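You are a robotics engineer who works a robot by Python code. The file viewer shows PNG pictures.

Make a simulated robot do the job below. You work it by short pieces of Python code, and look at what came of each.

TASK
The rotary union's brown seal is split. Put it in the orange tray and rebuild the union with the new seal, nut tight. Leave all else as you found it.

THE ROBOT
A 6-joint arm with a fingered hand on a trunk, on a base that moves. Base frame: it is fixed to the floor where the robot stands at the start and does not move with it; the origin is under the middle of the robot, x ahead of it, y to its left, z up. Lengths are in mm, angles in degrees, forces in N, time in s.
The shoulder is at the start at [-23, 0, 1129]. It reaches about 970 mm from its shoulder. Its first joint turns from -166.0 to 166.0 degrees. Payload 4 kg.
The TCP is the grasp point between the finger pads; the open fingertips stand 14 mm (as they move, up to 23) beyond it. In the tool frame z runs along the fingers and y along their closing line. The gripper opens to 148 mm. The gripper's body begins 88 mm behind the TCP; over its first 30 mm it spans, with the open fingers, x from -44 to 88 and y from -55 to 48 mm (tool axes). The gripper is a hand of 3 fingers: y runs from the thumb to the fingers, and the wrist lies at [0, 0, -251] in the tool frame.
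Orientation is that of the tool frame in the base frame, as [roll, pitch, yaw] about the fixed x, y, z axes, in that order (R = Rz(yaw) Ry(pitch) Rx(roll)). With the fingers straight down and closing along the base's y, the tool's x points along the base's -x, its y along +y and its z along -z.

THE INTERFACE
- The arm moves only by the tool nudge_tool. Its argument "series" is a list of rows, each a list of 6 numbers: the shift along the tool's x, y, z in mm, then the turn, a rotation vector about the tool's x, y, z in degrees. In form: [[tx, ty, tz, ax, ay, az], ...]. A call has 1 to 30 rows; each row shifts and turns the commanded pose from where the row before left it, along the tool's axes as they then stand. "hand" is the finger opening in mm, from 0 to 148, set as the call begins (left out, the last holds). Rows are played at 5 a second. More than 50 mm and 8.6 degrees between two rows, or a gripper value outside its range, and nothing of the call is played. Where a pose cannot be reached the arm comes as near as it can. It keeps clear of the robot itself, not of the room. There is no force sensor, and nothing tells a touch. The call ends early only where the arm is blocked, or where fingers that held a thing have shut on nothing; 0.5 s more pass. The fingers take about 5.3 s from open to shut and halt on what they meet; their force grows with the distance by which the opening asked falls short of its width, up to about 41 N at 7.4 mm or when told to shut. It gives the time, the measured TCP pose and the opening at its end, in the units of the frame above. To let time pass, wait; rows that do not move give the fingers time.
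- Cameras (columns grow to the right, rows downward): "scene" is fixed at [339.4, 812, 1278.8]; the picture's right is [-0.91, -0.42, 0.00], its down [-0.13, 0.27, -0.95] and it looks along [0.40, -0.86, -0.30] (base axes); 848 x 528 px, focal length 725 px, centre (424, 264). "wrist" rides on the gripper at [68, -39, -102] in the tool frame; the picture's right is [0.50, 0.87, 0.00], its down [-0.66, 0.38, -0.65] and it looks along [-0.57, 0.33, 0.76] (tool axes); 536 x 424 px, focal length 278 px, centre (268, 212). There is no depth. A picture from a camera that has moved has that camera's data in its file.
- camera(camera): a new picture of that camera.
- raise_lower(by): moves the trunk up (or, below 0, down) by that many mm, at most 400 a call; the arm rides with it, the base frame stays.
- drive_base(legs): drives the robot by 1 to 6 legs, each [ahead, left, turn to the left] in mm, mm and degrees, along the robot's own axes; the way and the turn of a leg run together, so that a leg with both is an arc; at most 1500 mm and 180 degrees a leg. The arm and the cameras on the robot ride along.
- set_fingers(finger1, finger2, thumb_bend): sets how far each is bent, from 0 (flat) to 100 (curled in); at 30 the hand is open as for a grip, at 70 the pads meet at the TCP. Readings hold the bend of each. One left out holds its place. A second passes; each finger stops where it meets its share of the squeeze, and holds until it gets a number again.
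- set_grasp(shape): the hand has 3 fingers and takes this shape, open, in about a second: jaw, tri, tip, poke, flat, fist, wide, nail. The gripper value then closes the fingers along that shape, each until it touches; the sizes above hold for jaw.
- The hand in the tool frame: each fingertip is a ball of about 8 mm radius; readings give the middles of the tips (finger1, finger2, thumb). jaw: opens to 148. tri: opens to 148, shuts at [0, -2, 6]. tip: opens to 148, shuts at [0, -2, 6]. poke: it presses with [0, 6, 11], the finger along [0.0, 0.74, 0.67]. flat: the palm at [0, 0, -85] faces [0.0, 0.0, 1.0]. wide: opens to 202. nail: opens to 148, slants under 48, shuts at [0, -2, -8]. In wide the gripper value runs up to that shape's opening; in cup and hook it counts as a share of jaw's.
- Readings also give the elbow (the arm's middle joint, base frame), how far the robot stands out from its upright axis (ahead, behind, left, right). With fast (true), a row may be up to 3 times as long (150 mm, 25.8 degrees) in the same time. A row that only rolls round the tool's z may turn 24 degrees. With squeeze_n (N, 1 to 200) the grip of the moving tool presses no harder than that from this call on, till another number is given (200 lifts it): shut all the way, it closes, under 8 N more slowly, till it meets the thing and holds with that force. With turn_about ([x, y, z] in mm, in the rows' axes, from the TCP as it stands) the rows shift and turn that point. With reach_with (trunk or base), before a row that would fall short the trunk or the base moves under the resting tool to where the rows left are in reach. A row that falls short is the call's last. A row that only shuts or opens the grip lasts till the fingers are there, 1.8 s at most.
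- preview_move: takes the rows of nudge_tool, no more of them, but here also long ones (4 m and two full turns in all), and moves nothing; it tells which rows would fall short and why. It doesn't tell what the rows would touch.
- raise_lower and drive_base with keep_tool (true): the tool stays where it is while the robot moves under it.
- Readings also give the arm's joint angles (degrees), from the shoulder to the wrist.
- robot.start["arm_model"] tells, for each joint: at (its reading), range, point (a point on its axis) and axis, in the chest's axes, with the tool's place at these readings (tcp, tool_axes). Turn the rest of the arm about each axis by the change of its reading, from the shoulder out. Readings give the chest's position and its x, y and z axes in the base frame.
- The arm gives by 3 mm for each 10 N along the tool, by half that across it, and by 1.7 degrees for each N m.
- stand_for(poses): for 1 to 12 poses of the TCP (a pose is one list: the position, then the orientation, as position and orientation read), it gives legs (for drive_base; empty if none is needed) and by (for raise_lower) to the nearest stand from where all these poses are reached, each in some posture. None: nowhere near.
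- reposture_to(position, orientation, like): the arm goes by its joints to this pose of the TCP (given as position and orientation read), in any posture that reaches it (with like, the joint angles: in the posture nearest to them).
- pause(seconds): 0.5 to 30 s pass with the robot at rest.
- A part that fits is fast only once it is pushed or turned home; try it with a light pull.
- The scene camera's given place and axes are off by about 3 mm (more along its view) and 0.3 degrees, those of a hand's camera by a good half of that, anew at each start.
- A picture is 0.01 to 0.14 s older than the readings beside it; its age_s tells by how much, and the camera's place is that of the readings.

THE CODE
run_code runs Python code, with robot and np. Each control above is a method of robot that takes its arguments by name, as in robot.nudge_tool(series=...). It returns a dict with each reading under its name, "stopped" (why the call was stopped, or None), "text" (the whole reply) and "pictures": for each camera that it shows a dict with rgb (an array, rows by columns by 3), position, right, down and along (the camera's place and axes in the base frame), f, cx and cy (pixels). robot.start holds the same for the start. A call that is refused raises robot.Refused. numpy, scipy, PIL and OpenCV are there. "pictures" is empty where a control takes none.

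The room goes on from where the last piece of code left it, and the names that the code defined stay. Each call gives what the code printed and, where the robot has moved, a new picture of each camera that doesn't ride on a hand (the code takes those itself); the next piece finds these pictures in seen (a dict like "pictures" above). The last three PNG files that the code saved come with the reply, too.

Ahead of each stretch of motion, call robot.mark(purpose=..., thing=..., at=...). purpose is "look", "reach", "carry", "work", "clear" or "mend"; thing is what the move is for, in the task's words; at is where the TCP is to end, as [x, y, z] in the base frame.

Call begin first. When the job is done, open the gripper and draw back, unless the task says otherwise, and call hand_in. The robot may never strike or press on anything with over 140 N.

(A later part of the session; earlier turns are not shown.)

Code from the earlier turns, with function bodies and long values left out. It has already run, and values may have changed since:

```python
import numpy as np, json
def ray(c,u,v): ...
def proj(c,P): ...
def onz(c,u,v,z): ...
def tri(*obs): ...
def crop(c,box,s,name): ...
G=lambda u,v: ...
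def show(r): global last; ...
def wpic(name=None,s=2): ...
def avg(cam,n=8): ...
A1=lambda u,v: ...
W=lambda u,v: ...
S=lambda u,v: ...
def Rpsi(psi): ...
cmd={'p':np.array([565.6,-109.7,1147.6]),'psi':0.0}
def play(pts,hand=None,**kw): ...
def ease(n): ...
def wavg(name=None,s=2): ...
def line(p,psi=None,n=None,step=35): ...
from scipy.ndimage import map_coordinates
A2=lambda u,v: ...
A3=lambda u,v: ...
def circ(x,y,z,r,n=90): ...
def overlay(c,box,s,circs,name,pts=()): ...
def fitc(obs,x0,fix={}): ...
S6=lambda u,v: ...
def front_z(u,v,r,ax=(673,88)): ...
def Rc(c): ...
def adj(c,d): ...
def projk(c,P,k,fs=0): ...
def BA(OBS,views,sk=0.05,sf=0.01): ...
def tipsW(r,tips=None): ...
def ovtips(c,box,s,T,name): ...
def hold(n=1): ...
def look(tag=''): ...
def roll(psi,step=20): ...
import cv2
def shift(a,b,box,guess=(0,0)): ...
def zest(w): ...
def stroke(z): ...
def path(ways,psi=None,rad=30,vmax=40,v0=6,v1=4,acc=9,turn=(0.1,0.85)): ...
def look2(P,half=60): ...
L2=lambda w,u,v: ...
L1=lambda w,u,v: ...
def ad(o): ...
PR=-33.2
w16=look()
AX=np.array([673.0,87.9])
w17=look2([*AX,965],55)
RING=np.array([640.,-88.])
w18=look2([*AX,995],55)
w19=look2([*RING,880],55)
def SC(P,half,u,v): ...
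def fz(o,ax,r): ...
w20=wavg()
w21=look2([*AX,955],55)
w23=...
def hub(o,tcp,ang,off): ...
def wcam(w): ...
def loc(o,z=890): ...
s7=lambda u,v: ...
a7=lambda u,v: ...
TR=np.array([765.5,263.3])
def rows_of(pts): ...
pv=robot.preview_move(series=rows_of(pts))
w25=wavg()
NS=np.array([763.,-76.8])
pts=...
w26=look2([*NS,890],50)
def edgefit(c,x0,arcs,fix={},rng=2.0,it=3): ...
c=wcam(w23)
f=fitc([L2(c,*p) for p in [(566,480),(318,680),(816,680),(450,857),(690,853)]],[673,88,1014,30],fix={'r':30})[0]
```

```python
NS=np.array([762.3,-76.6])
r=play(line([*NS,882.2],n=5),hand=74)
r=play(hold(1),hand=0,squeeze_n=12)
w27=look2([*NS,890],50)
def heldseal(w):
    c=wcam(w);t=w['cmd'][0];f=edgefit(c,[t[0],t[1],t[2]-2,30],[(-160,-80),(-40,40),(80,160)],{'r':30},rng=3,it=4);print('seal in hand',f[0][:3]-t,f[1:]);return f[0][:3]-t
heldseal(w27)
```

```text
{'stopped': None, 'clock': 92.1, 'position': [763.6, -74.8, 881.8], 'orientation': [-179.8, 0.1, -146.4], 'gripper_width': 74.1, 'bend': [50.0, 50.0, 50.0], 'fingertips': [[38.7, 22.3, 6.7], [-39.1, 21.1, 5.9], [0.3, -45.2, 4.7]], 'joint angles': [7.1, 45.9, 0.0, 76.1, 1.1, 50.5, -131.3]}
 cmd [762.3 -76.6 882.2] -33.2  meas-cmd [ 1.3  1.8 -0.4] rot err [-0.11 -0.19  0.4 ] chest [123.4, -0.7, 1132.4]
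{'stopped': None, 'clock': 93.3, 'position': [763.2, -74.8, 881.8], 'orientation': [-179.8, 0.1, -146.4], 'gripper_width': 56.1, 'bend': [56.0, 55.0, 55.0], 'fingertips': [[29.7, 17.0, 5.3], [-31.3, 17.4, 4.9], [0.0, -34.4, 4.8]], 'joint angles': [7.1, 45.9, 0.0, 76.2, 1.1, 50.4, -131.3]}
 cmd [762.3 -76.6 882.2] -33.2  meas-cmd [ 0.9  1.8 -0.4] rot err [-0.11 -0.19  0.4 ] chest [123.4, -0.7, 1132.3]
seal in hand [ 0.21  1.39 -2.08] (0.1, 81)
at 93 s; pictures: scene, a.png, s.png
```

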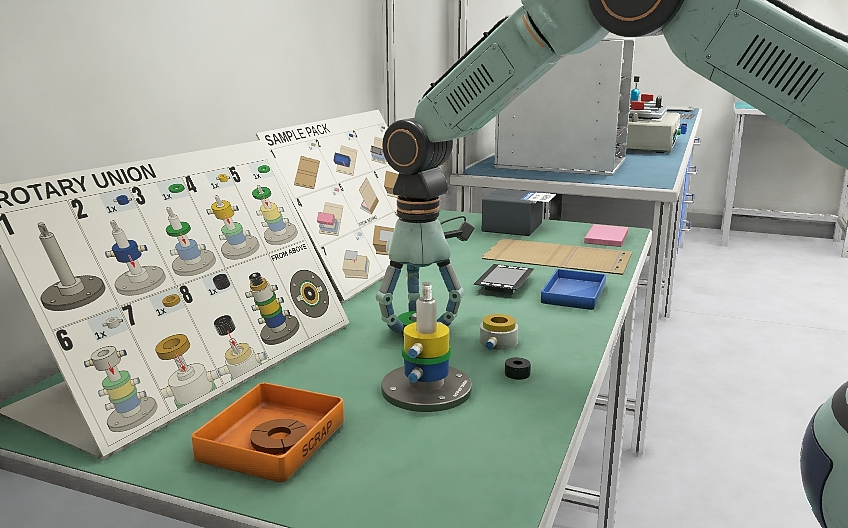

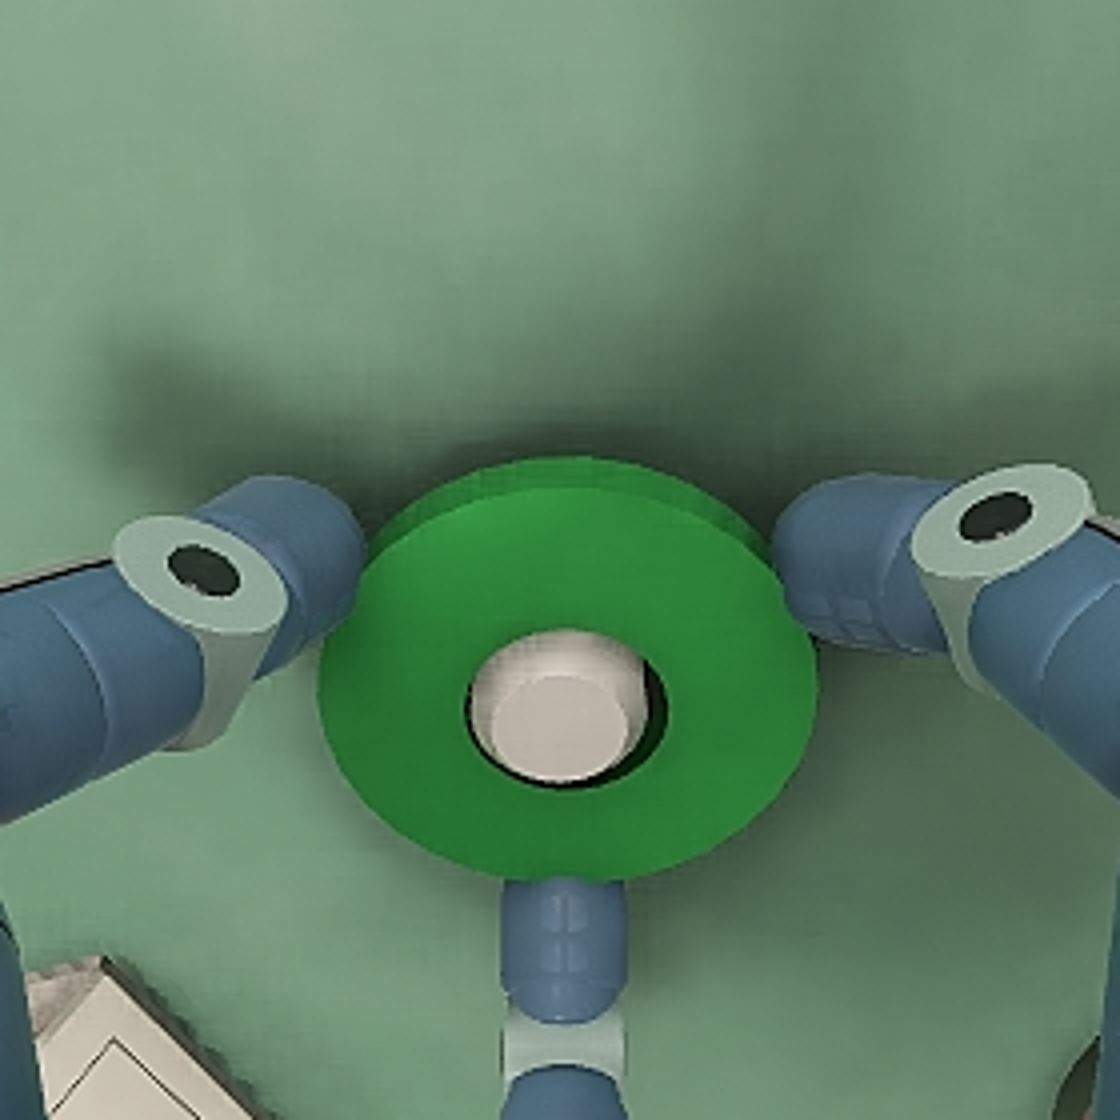

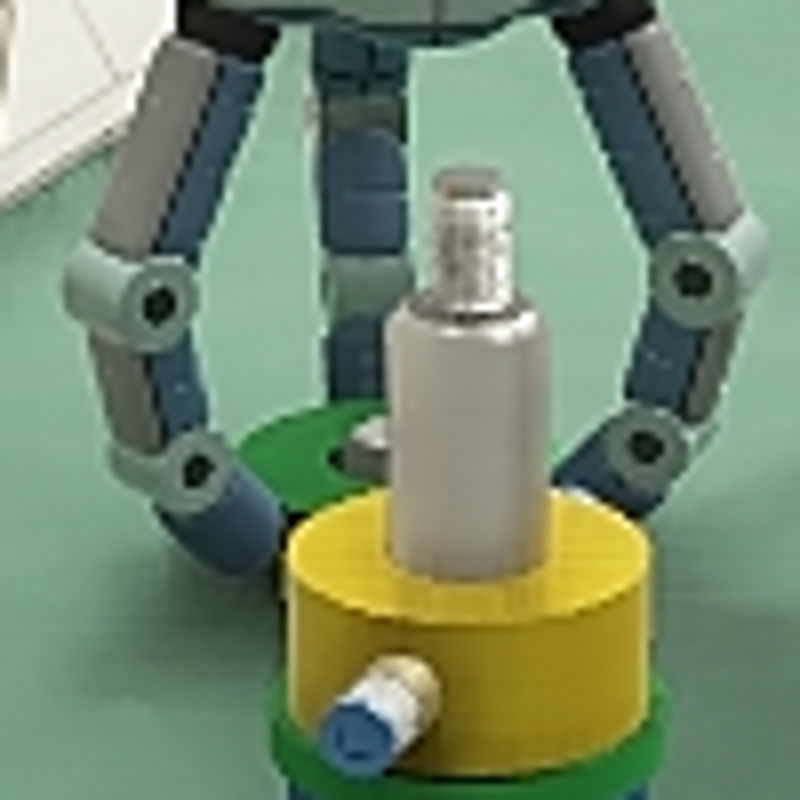

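```python
T=np.array([673.0,86.7])
robot.mark(purpose='carry',thing='new seal',at=[673,86.7,949])
pts=path([[*NS,925],[745,-45,1030],[*T,1040],[*T,993]],rad=[20,60,(30,22)],acc=7,vmax=38,v0=4,v1=3)
r=play(pts)
w28=look2([*AX,980],50);o=heldseal(w28)
```

```text
{'stopped': None, 'clock': 96.7, 'position': [673.3, 85.5, 992.1], 'orientation': [179.8, 0.1, -146.4], 'gripper_width': 55.9, 'bend': [56.0, 55.0, 55.0], 'fingertips': [[30.3, 17.8, 4.9], [-31.3, 17.4, 4.9], [0.0, -34.4, 4.8]], 'joint angles': [-9.7, 24.8, 0.0, 95.9, -1.3, 52.0, -113.2]}
 cmd [673.   86.7 993. ] -33.2  meas-cmd [ 0.3 -1.2 -0.9] rot err [0.22 0.03 0.4 ] chest [123.4, -0.7, 1132.4]
seal in hand [-1.86 -2.35  1.67] (0.53, 79)
at 97 s; pictures: scene, a.png, s.png
```

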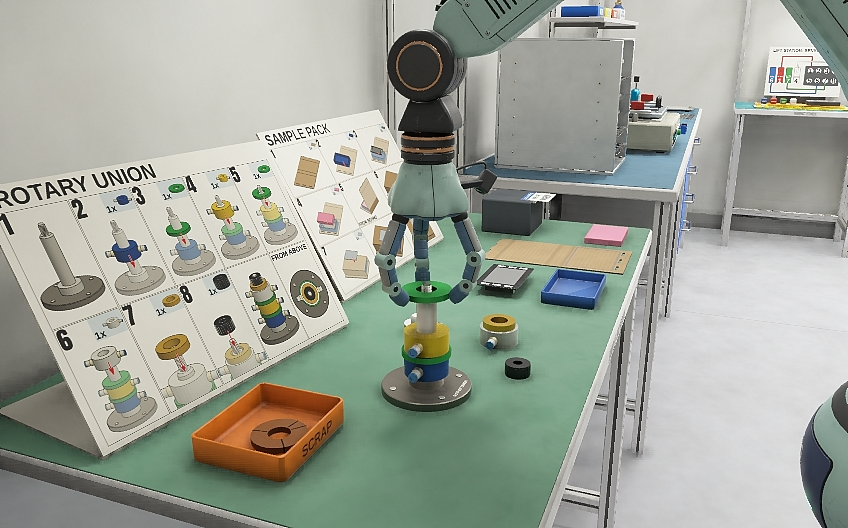

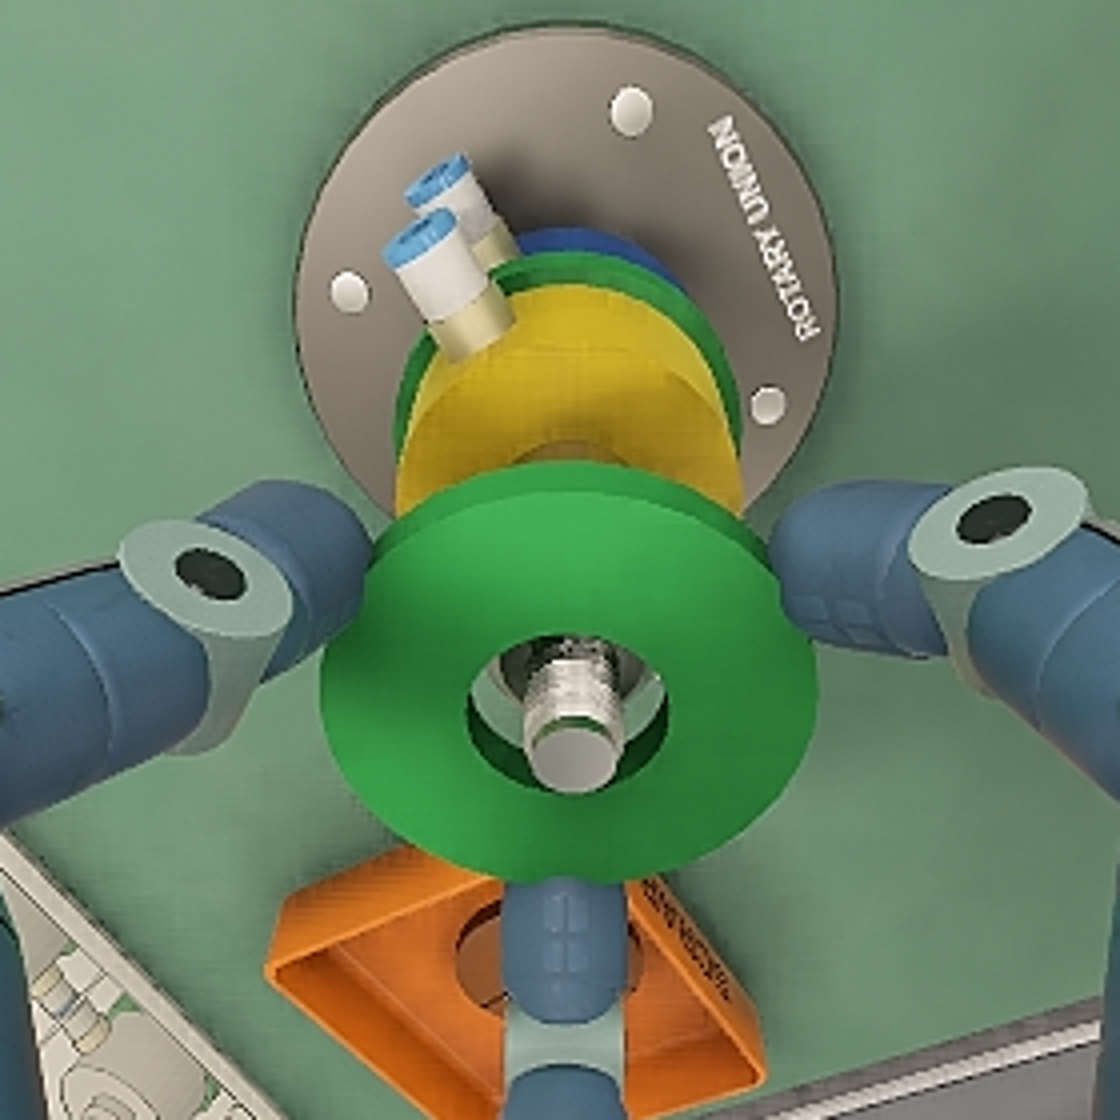

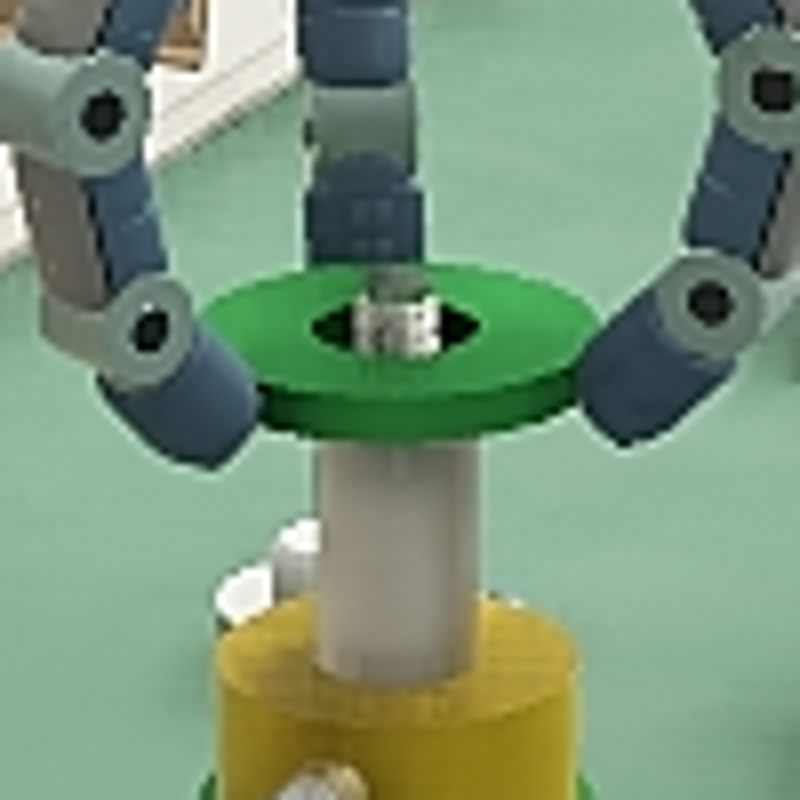

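```python
def zon(o,ax):
    p,d=ray(*o);t=((np.array(ax)-p[:2])@d[:2])/(d[:2]@d[:2]);return p+t*d
print('stud z',zon(L2(wcam(w21),562,1077),[673.41,88.04]),zon(L2(wcam(w17),561,917),[673.3,88.0]),zon(L1(wcam(w16),482,683),[673.3,88.0]))
c=wcam(w28)
f=fitc([L2(c,*p) for p in [(568,491),(320,690),(818,690),(450,860),(690,858)]],[673,88,991,30],fix={'r':30})[0]
print('seal',f,edgefit(c,f,[(-160,-80),(80,160)],{'r':30}),edgefit(c,f,[(-160,-80),(-30,30),(80,160)],{'r':30},rng=1.5))
for z in (998,998.5,999):print('stud',onz(*L2(c,574,760),z))
print('yellow',edgefit(c,[673.3,89,940,26.5],[(-85,-60),(0,85)],{'z':939.8},rng=1.5),edgefit(wcam(w23),[673.3,88,940,26.5],[(-85,-60),(0,85)],{'z':939.8},rng=1.5))
print('scene lateral (mm, stud right of seal)',(398-396)/8*1.12)
```

```text
stud z [673.6   87.95 998.49] [673.56  87.87 998.89] [673.34  87.98 997.8 ]
seal [673.34  88.68 990.26  30.  ] (array([673.09,  88.27, 991.23,  30.  ]), 0.13, 54) (array([673.23,  88.53, 991.02,  30.  ]), 0.13, 74)
stud [673.12  89.44 998.  ]
stud [672.94  89.05 998.5 ]
stud [672.76  88.67 999.  ]
yellow (array([673.48,  88.12, 939.8 ,  26.23]), 0.25, 21) (array([673.45,  87.46, 939.8 ,  27.06]), 0.21, 30)
scene lateral (mm, stud right of seal) 0.28
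at 97 s; pictures: none, as the robot has not moved
```

```python
T=np.array([672.7,87.2])
r=play([np.r_[T,z,PR] for z in (991,988.5,986,983.5,981)])
w29=look2([*AX,975],50)
```

```text
{'stopped': None, 'clock': 98.1, 'position': [672.7, 86.9, 979.9], 'orientation': [179.8, 0.1, -146.4], 'gripper_width': 55.9, 'bend': [56.0, 55.0, 55.0], 'fingertips': [[30.3, 17.8, 4.9], [-32.5, 19.0, 4.6], [0.0, -34.4, 4.8]], 'joint angles': [-9.8, 25.8, 0.0, 96.6, -1.4, 50.3, -113.0]}
 cmd [672.7  87.2 981. ] -33.2  meas-cmd [ 0.  -0.3 -1.1] rot err [0.22 0.03 0.4 ] chest [123.4, -0.7, 1132.4]
at 98 s; pictures: scene, a.png, s.png
```

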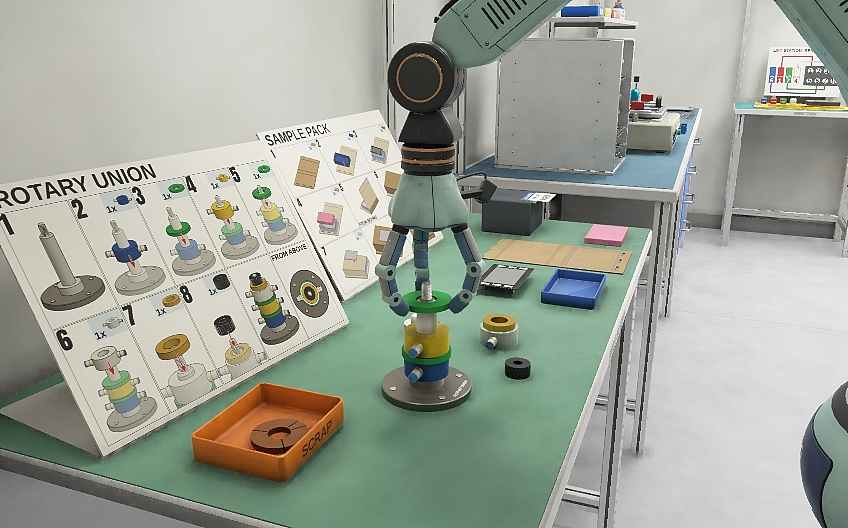

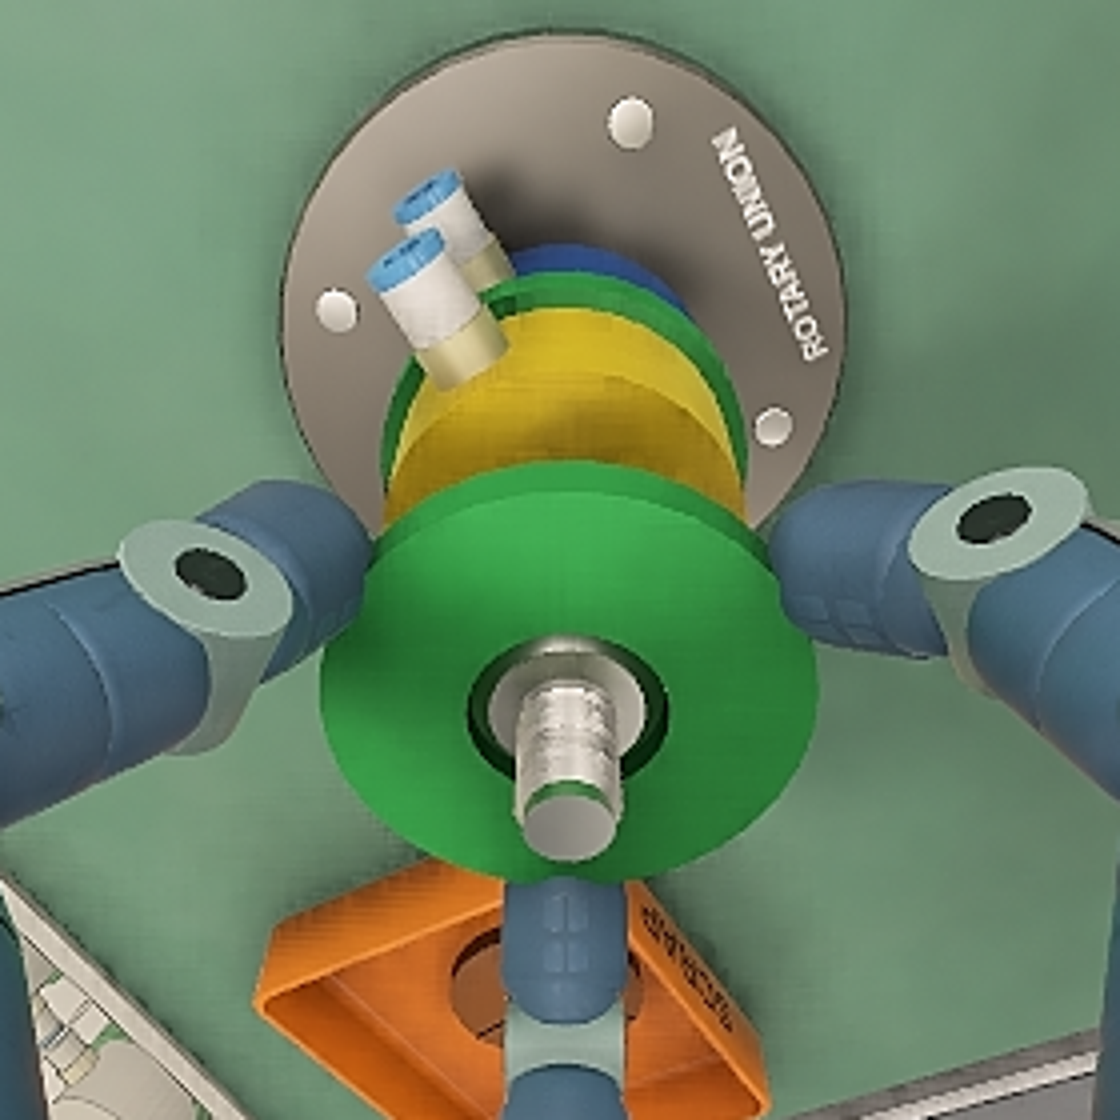

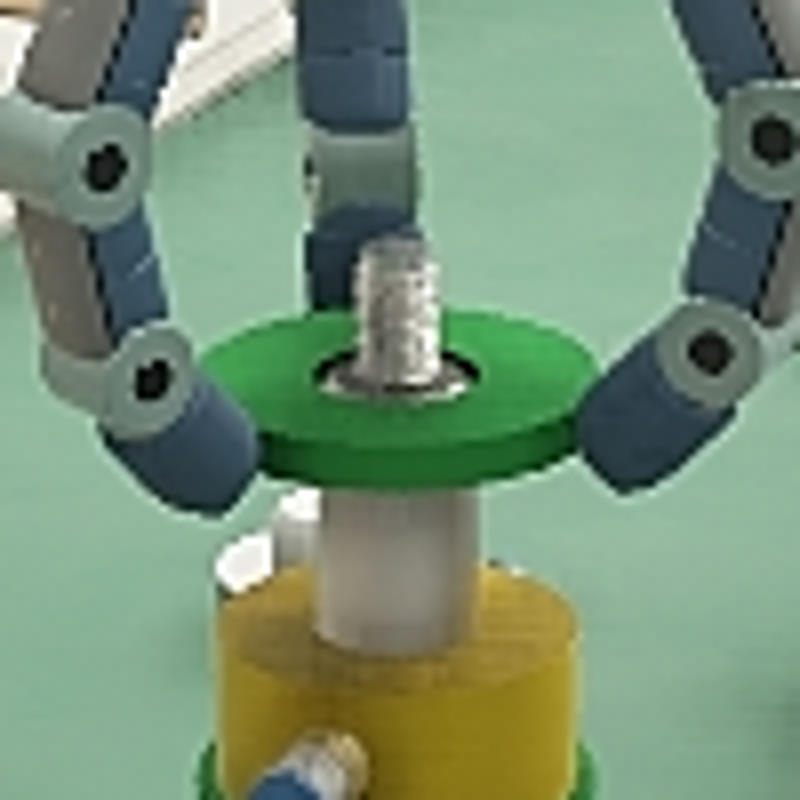

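```python
r=play([np.r_[T,z,PR] for z in (977,970,962,955,950.5,947.6)])
w30=look2([*AX,955],55)
```

```text
{'stopped': None, 'clock': 99.5, 'position': [673.5, 87.0, 948.4], 'orientation': [179.8, 0.2, -146.4], 'gripper_width': 55.5, 'bend': [56.0, 55.0, 55.0], 'fingertips': [[30.0, 17.9, 5.4], [-32.5, 19.0, 4.6], [0.0, -34.4, 4.8]], 'joint angles': [-9.6, 28.6, 0.0, 97.9, -1.4, 46.2, -113.1]}
 cmd [672.7  87.2 947.6] -33.2  meas-cmd [ 0.8 -0.2  0.8] rot err [ 0.28 -0.06  0.4 ] chest [123.4, -0.6, 1132.4]
at 100 s; pictures: scene, a.png, s.png
```

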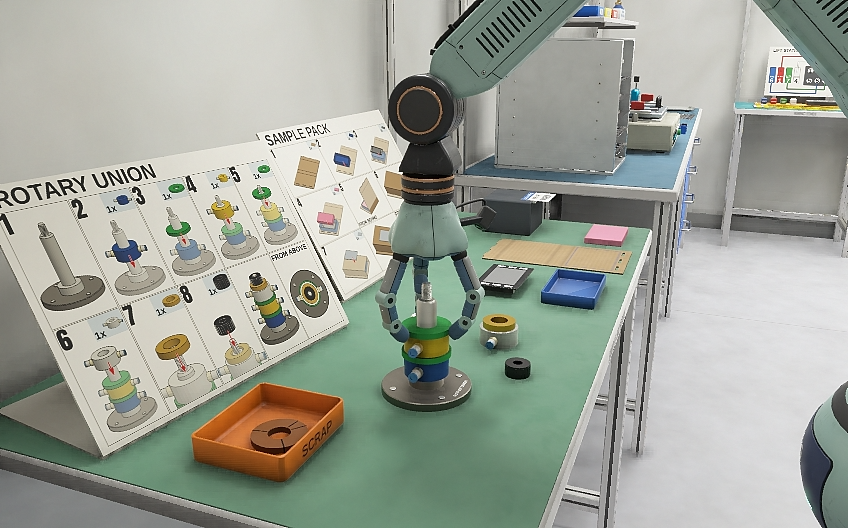

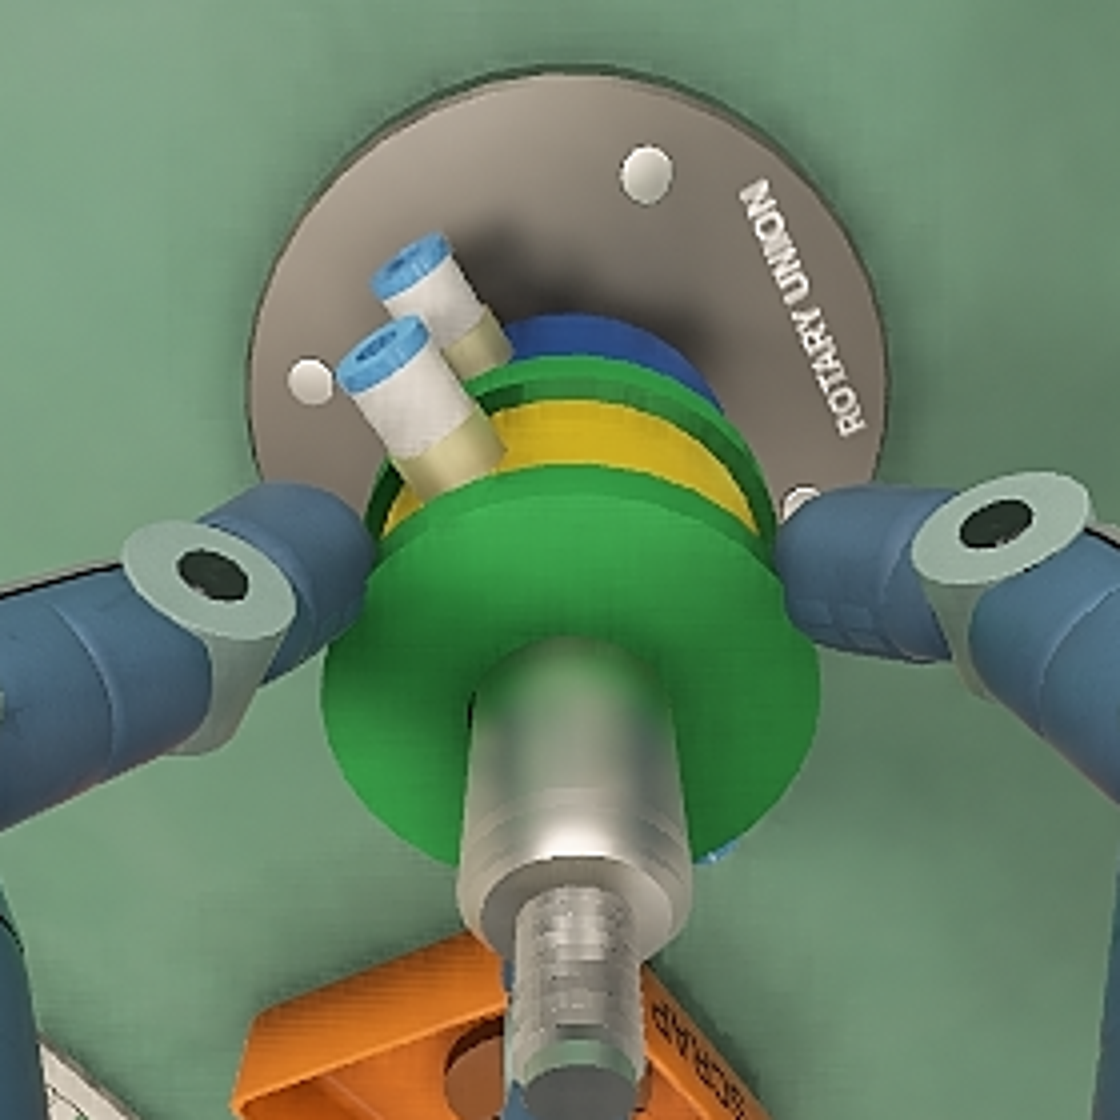

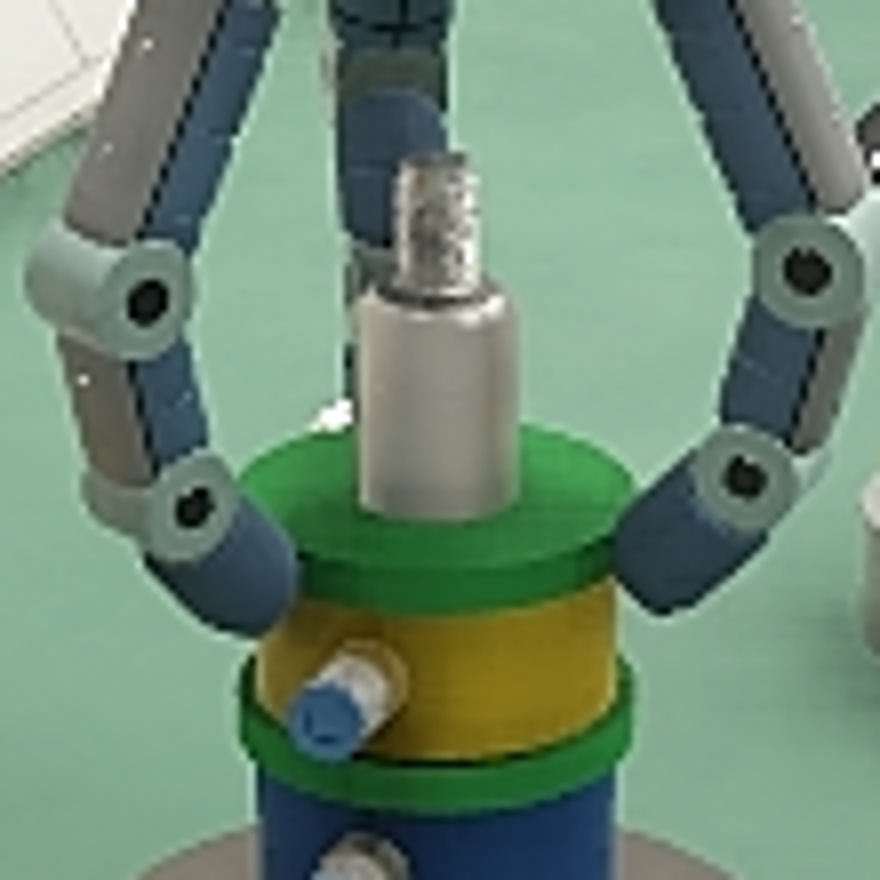

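```python
robot.mark(purpose='clear',thing='new seal',at=[672.7,87.2,948])
r=play(hold(1),hand=74)
robot.mark(purpose='reach',thing='white ring with its brass washer',at=[640.5,-88,880.5])
RG=np.array([640.6,-87.8])
pts=path([[*T,1042],[645,-62,1030],[*RG,945],[*RG,880.5]],rad=[(25,30),60,20],acc=8,v0=5,v1=4)
r=play(pts)
w31=look2([*RING,880],55)
def washer(w,z0=None):
    c=wcam(w);t=w['cmd'][0]
    f=fitc([L2(c,*p) for p in [(560,624),(352,780),(764,780),(556,931)]],[t[0],t[1],t[2]+14,22.5],fix={'r':22.5})[0]
    f=edgefit(c,f,[(-180,-75),(75,180)],{'r':22.5},rng=4,it=4)[0]
    f,e,n=edgefit(c,f,[(-180,-75),(-40,40),(75,180)],{'r':22.5},rng=2,it=3);print('washer top in hand',f[:3]-t,e,n);return f[:3]-t
for w in (w17,w18,w19,w20,w31):washer(w)
```

```text
{'stopped': None, 'clock': 100.5, 'position': [673.2, 86.7, 948.1], 'orientation': [179.8, 0.1, -146.4], 'gripper_width': 73.8, 'bend': [50.0, 50.0, 50.0], 'fingertips': [[37.4, 22.6, 5.5], [-38.9, 22.6, 5.6], [0.5, -43.9, 6.0]], 'joint angles': [-9.6, 28.6, 0.0, 97.9, -1.4, 46.2, -113.1]}
 cmd [672.7  87.2 947.6] -33.2  meas-cmd [ 0.5 -0.5  0.5] rot err [0.22 0.03 0.4 ] chest [123.3, -0.7, 1132.3]
{'stopped': None, 'clock': 103.8, 'position': [642.3, -86.2, 879.6], 'orientation': [179.9, -0.2, -146.5], 'gripper_width': 73.8, 'bend': [50.0, 50.0, 50.0], 'fingertips': [[39.9, 22.8, 5.6], [-38.9, 22.6, 5.6], [0.5, -43.9, 6.0]], 'joint angles': [10.2, 32.4, 0.0, 105.6, 2.3, 34.8, -135.6]}
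 cmd [640.6 -87.8 880.5] -33.2  meas-cmd [ 1.7  1.6 -0.9] rot err [-0.03  0.22  0.3 ] chest [123.4, -0.7, 1132.4]
washer top in hand [-0.11 -0.57 14.01] 0.21 88
washer top in hand [ 0.33 -0.14 13.63] 0.14 95
washer top in hand [ 0.76 -0.06 13.66] 0.11 95
washer top in hand [ 0.65 -0.43 15.13] 0.11 96
washer top in hand [-0.54 -1.56 15.24] 0.11 95
at 104 s; pictures: scene, a.png, s.png
```

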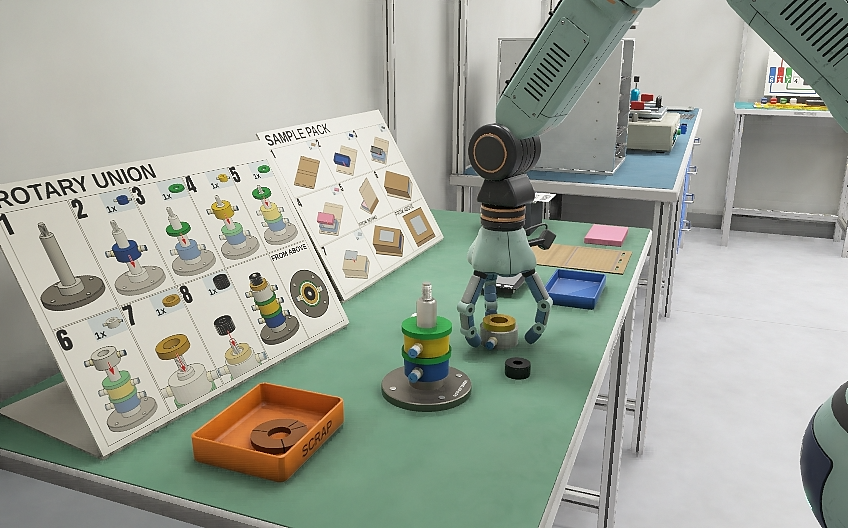

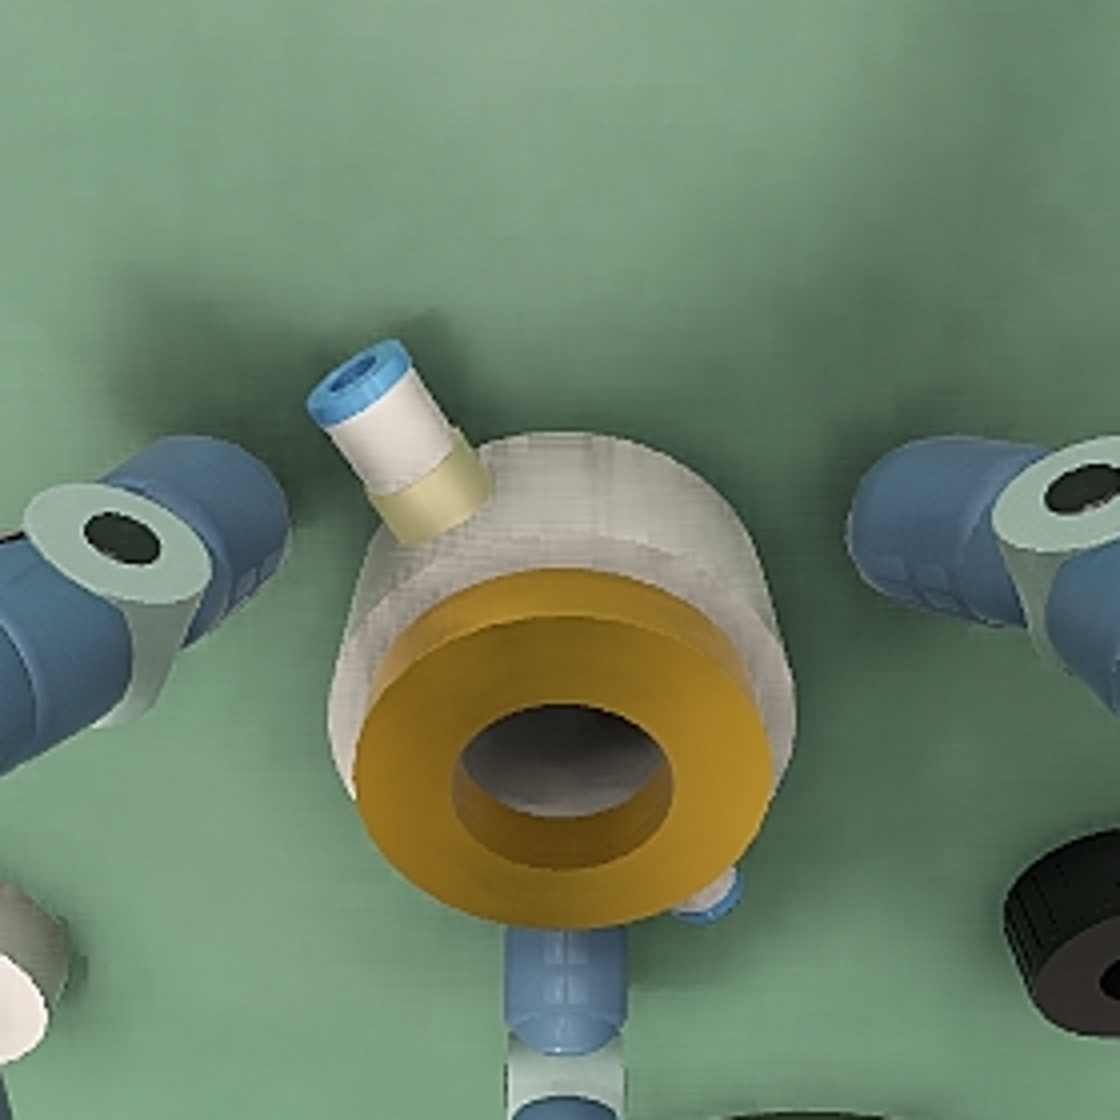

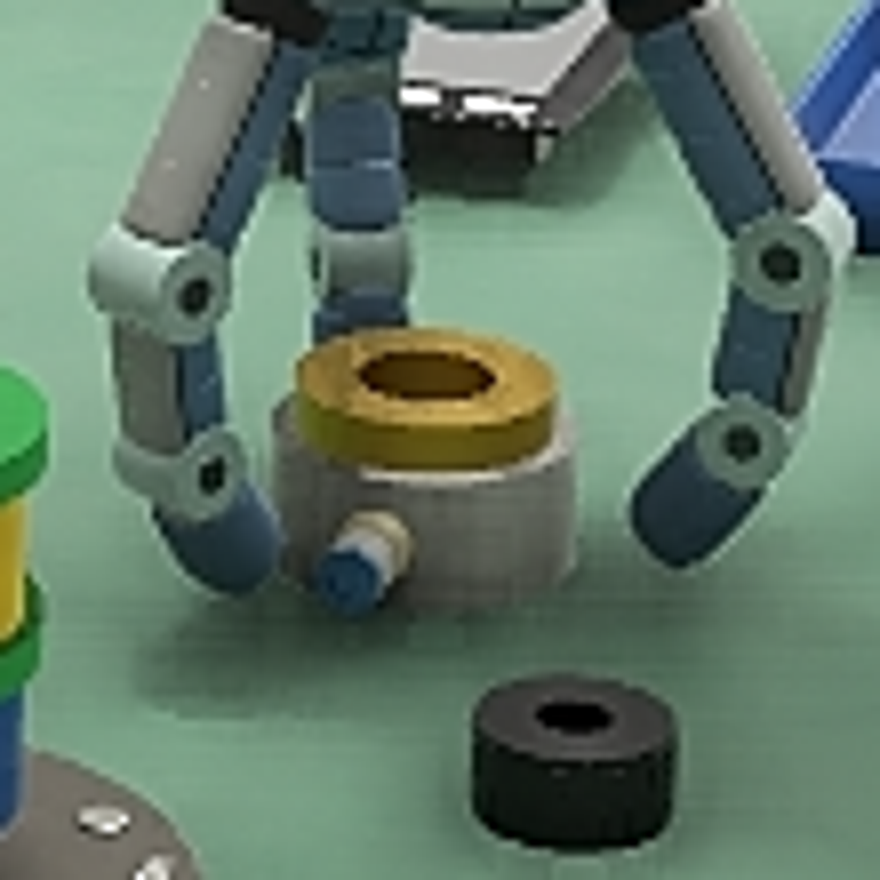

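```python
RG=RG+[-0.5,-1.2]
r=play([np.r_[RG,880.7,PR]],hand=0,squeeze_n=20)
if r['gripper_width']>52: r=play(hold(1),hand=0,squeeze_n=20)
w32=look2([*RING,880],55);washer(w32)
```

```text
{'stopped': None, 'clock': 104.5, 'position': [642.2, -88.9, 880.2], 'orientation': [180.0, -0.1, -146.5], 'gripper_width': 61.2, 'bend': [54.0, 53.0, 54.0], 'fingertips': [[32.8, 18.7, 6.4], [-33.9, 19.9, 6.5], [0.3, -38.3, 5.6]], 'joint angles': [10.4, 32.3, 0.0, 105.7, 2.3, 34.7, -135.8]}
 cmd [640.1 -89.  880.7] -33.2  meas-cmd [ 2.1  0.1 -0.5] rot err [-0.05  0.08  0.3 ] chest [123.3, -0.7, 1132.3]
{'stopped': None, 'clock': 105.3, 'position': [641.9, -88.9, 880.2], 'orientation': [180.0, -0.1, -146.5], 'gripper_width': 49.4, 'bend': [58.0, 56.0, 56.0], 'fingertips': [[27.8, 14.8, 6.3], [-29.5, 17.1, 5.4], [0.0, -32.3, 6.3]], 'joint angles': [10.3, 32.3, 0.0, 105.7, 2.3, 34.7, -135.8]}
 cmd [640.1 -89.  880.7] -33.2  meas-cmd [ 1.8  0.1 -0.5] rot err [-0.05  0.08  0.3 ] chest [123.2, -0.7, 1132.3]
washer top in hand [ 0.67 -0.11 15.6 ] 0.12 96
at 105 s; pictures: scene, a.png, s.png
```

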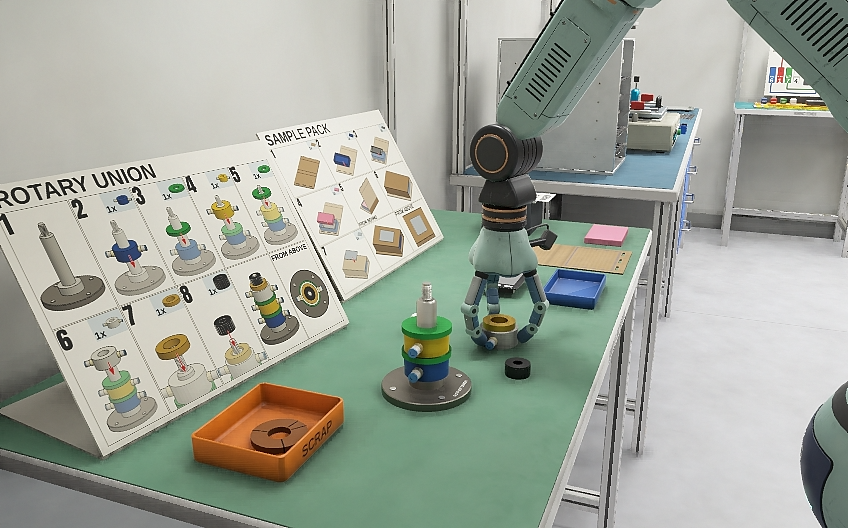

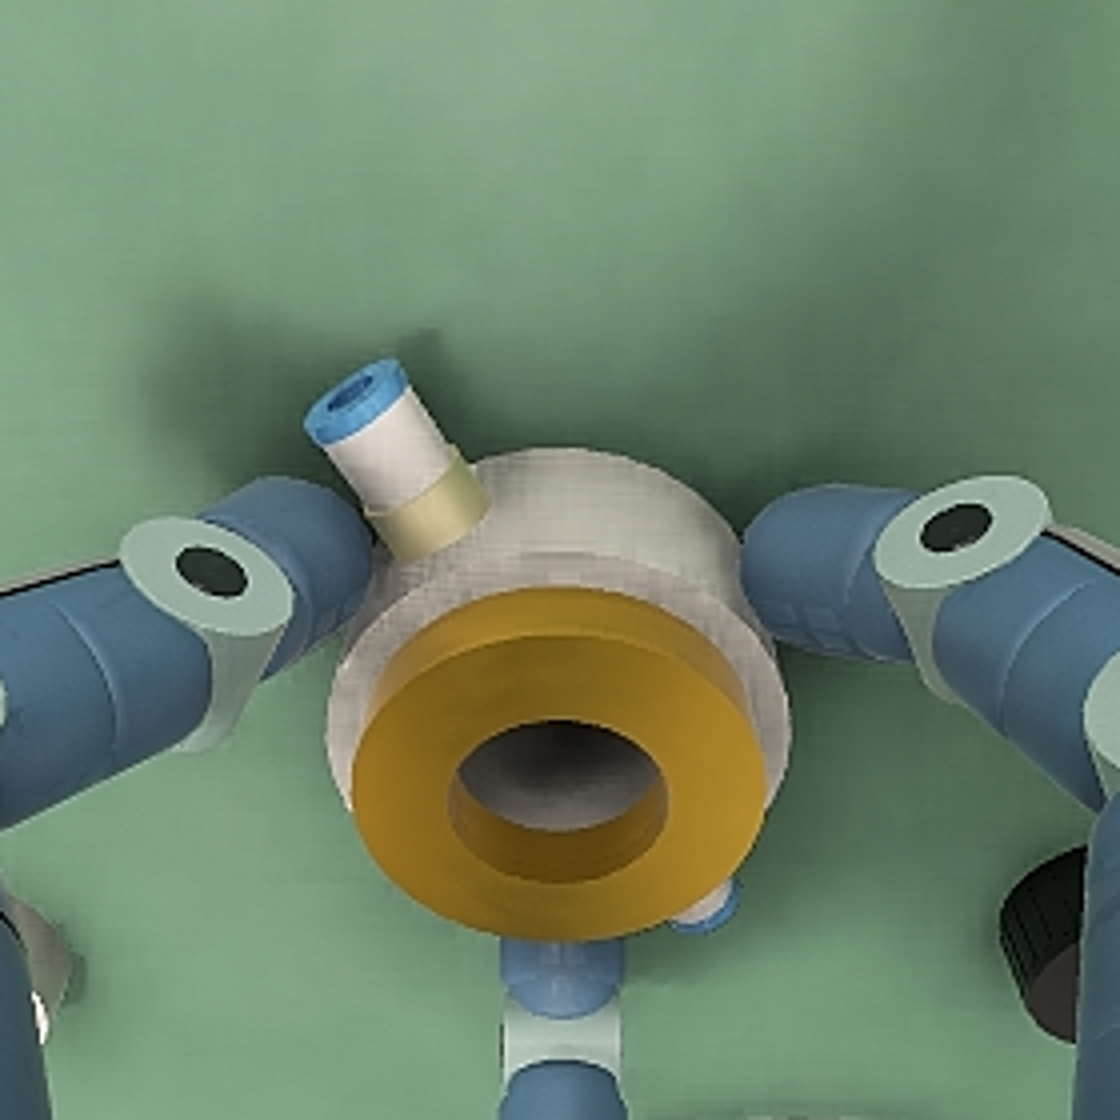

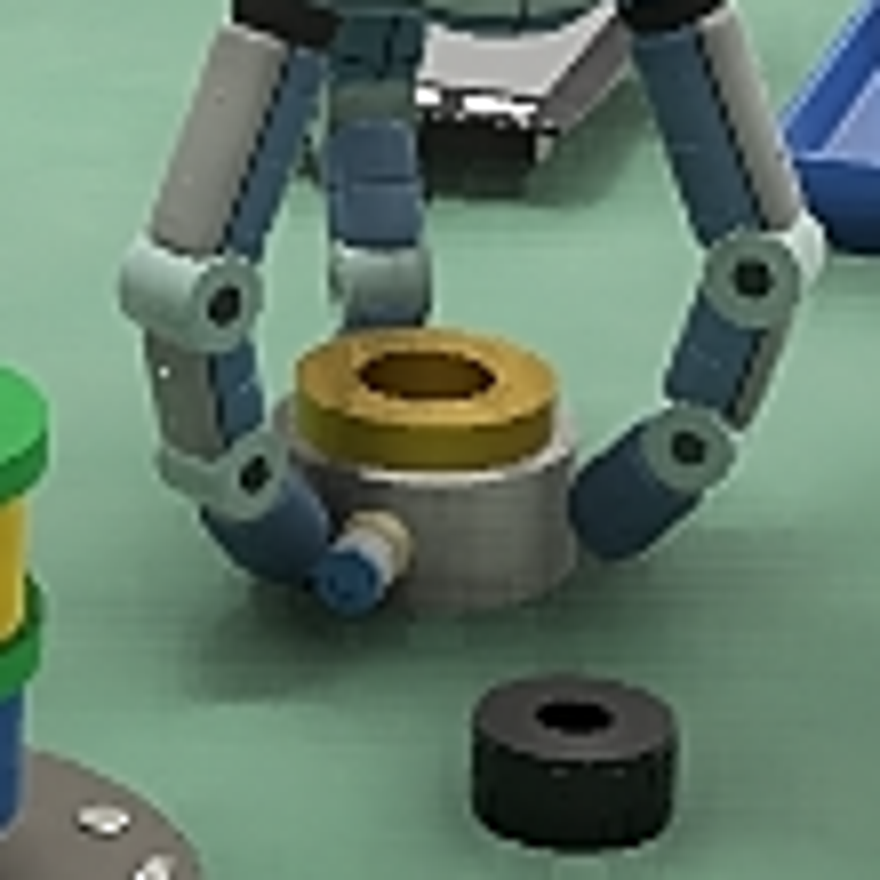

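```python
w33=look2([*RING,880],55);washer(w33)
```

```text
washer top in hand [ 0.67 -0.11 15.6 ] 0.12 96
at 105 s; pictures: a.png, s.png
```

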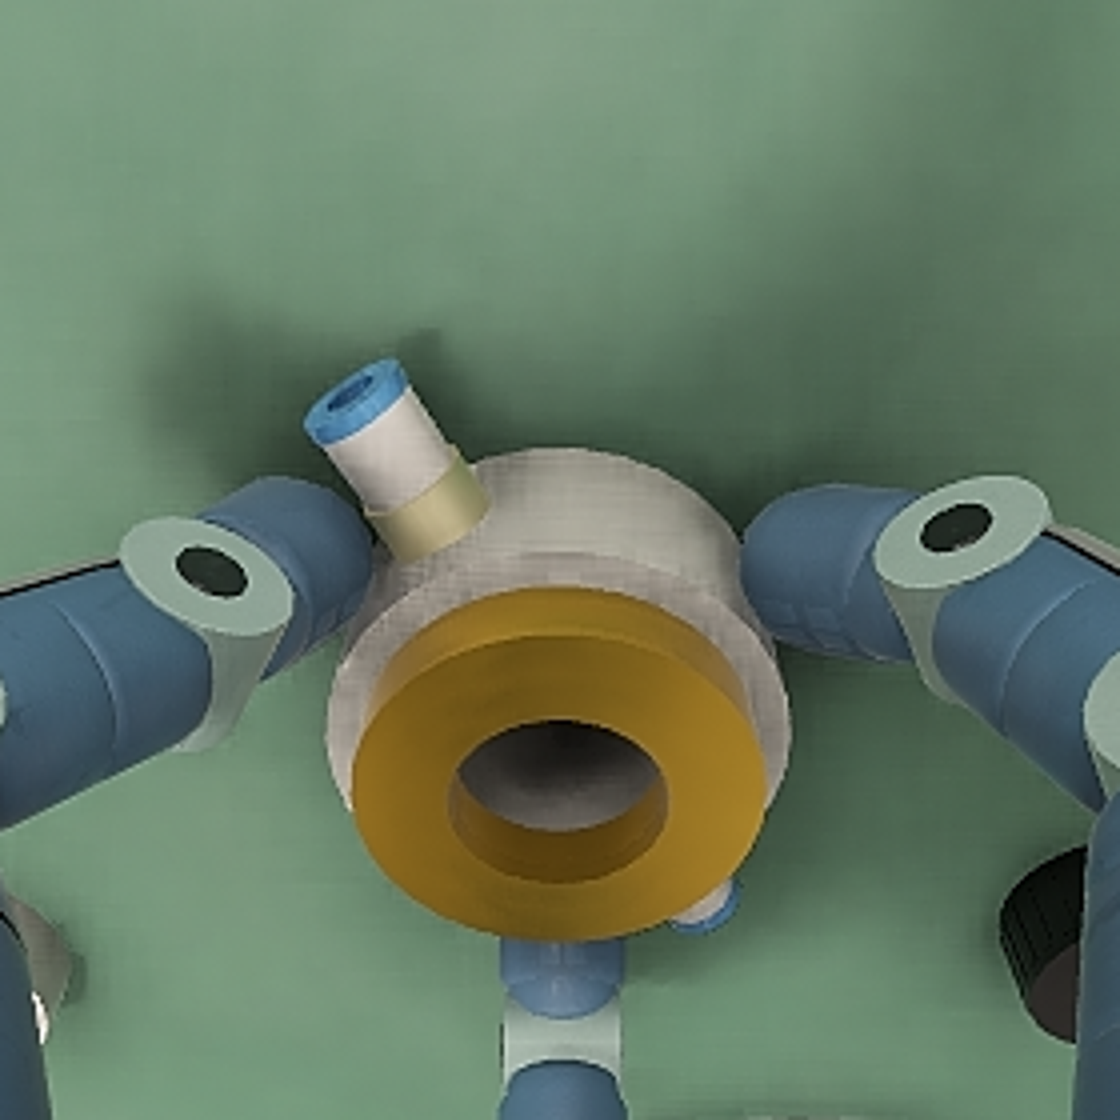

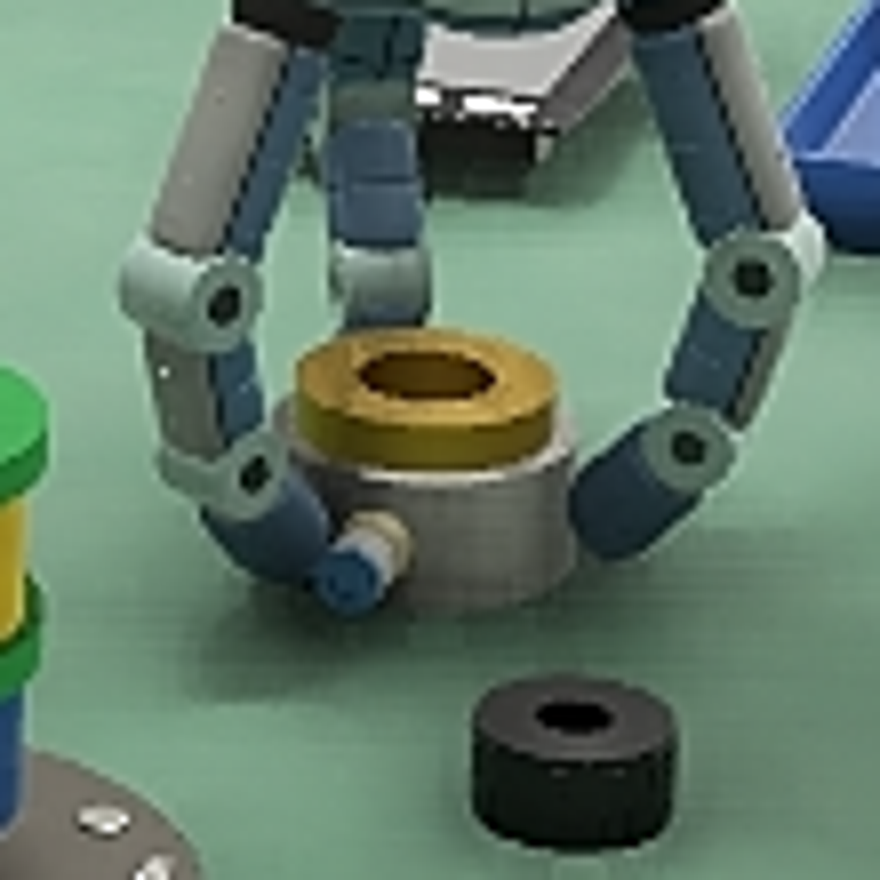

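```python
r=robot.pause(seconds=0.5);show(r)
w33=look2([*RING,880],55);washer(w33)
```

```text
{'stopped': None, 'clock': 105.8, 'position': [642.2, -89.0, 879.9], 'orientation': [180.0, -0.1, -146.5], 'gripper_width': 48.9, 'bend': [59.0, 56.0, 57.0], 'fingertips': [[25.9, 15.6, 4.6], [-29.1, 18.6, 6.3], [0.5, -30.9, 4.7]], 'joint angles': [10.4, 32.4, 0.0, 105.7, 2.3, 34.6, -135.8]}
washer top in hand [ 1.07  0.6  15.95] 0.14 94
at 106 s; pictures: scene, a.png, s.png
```

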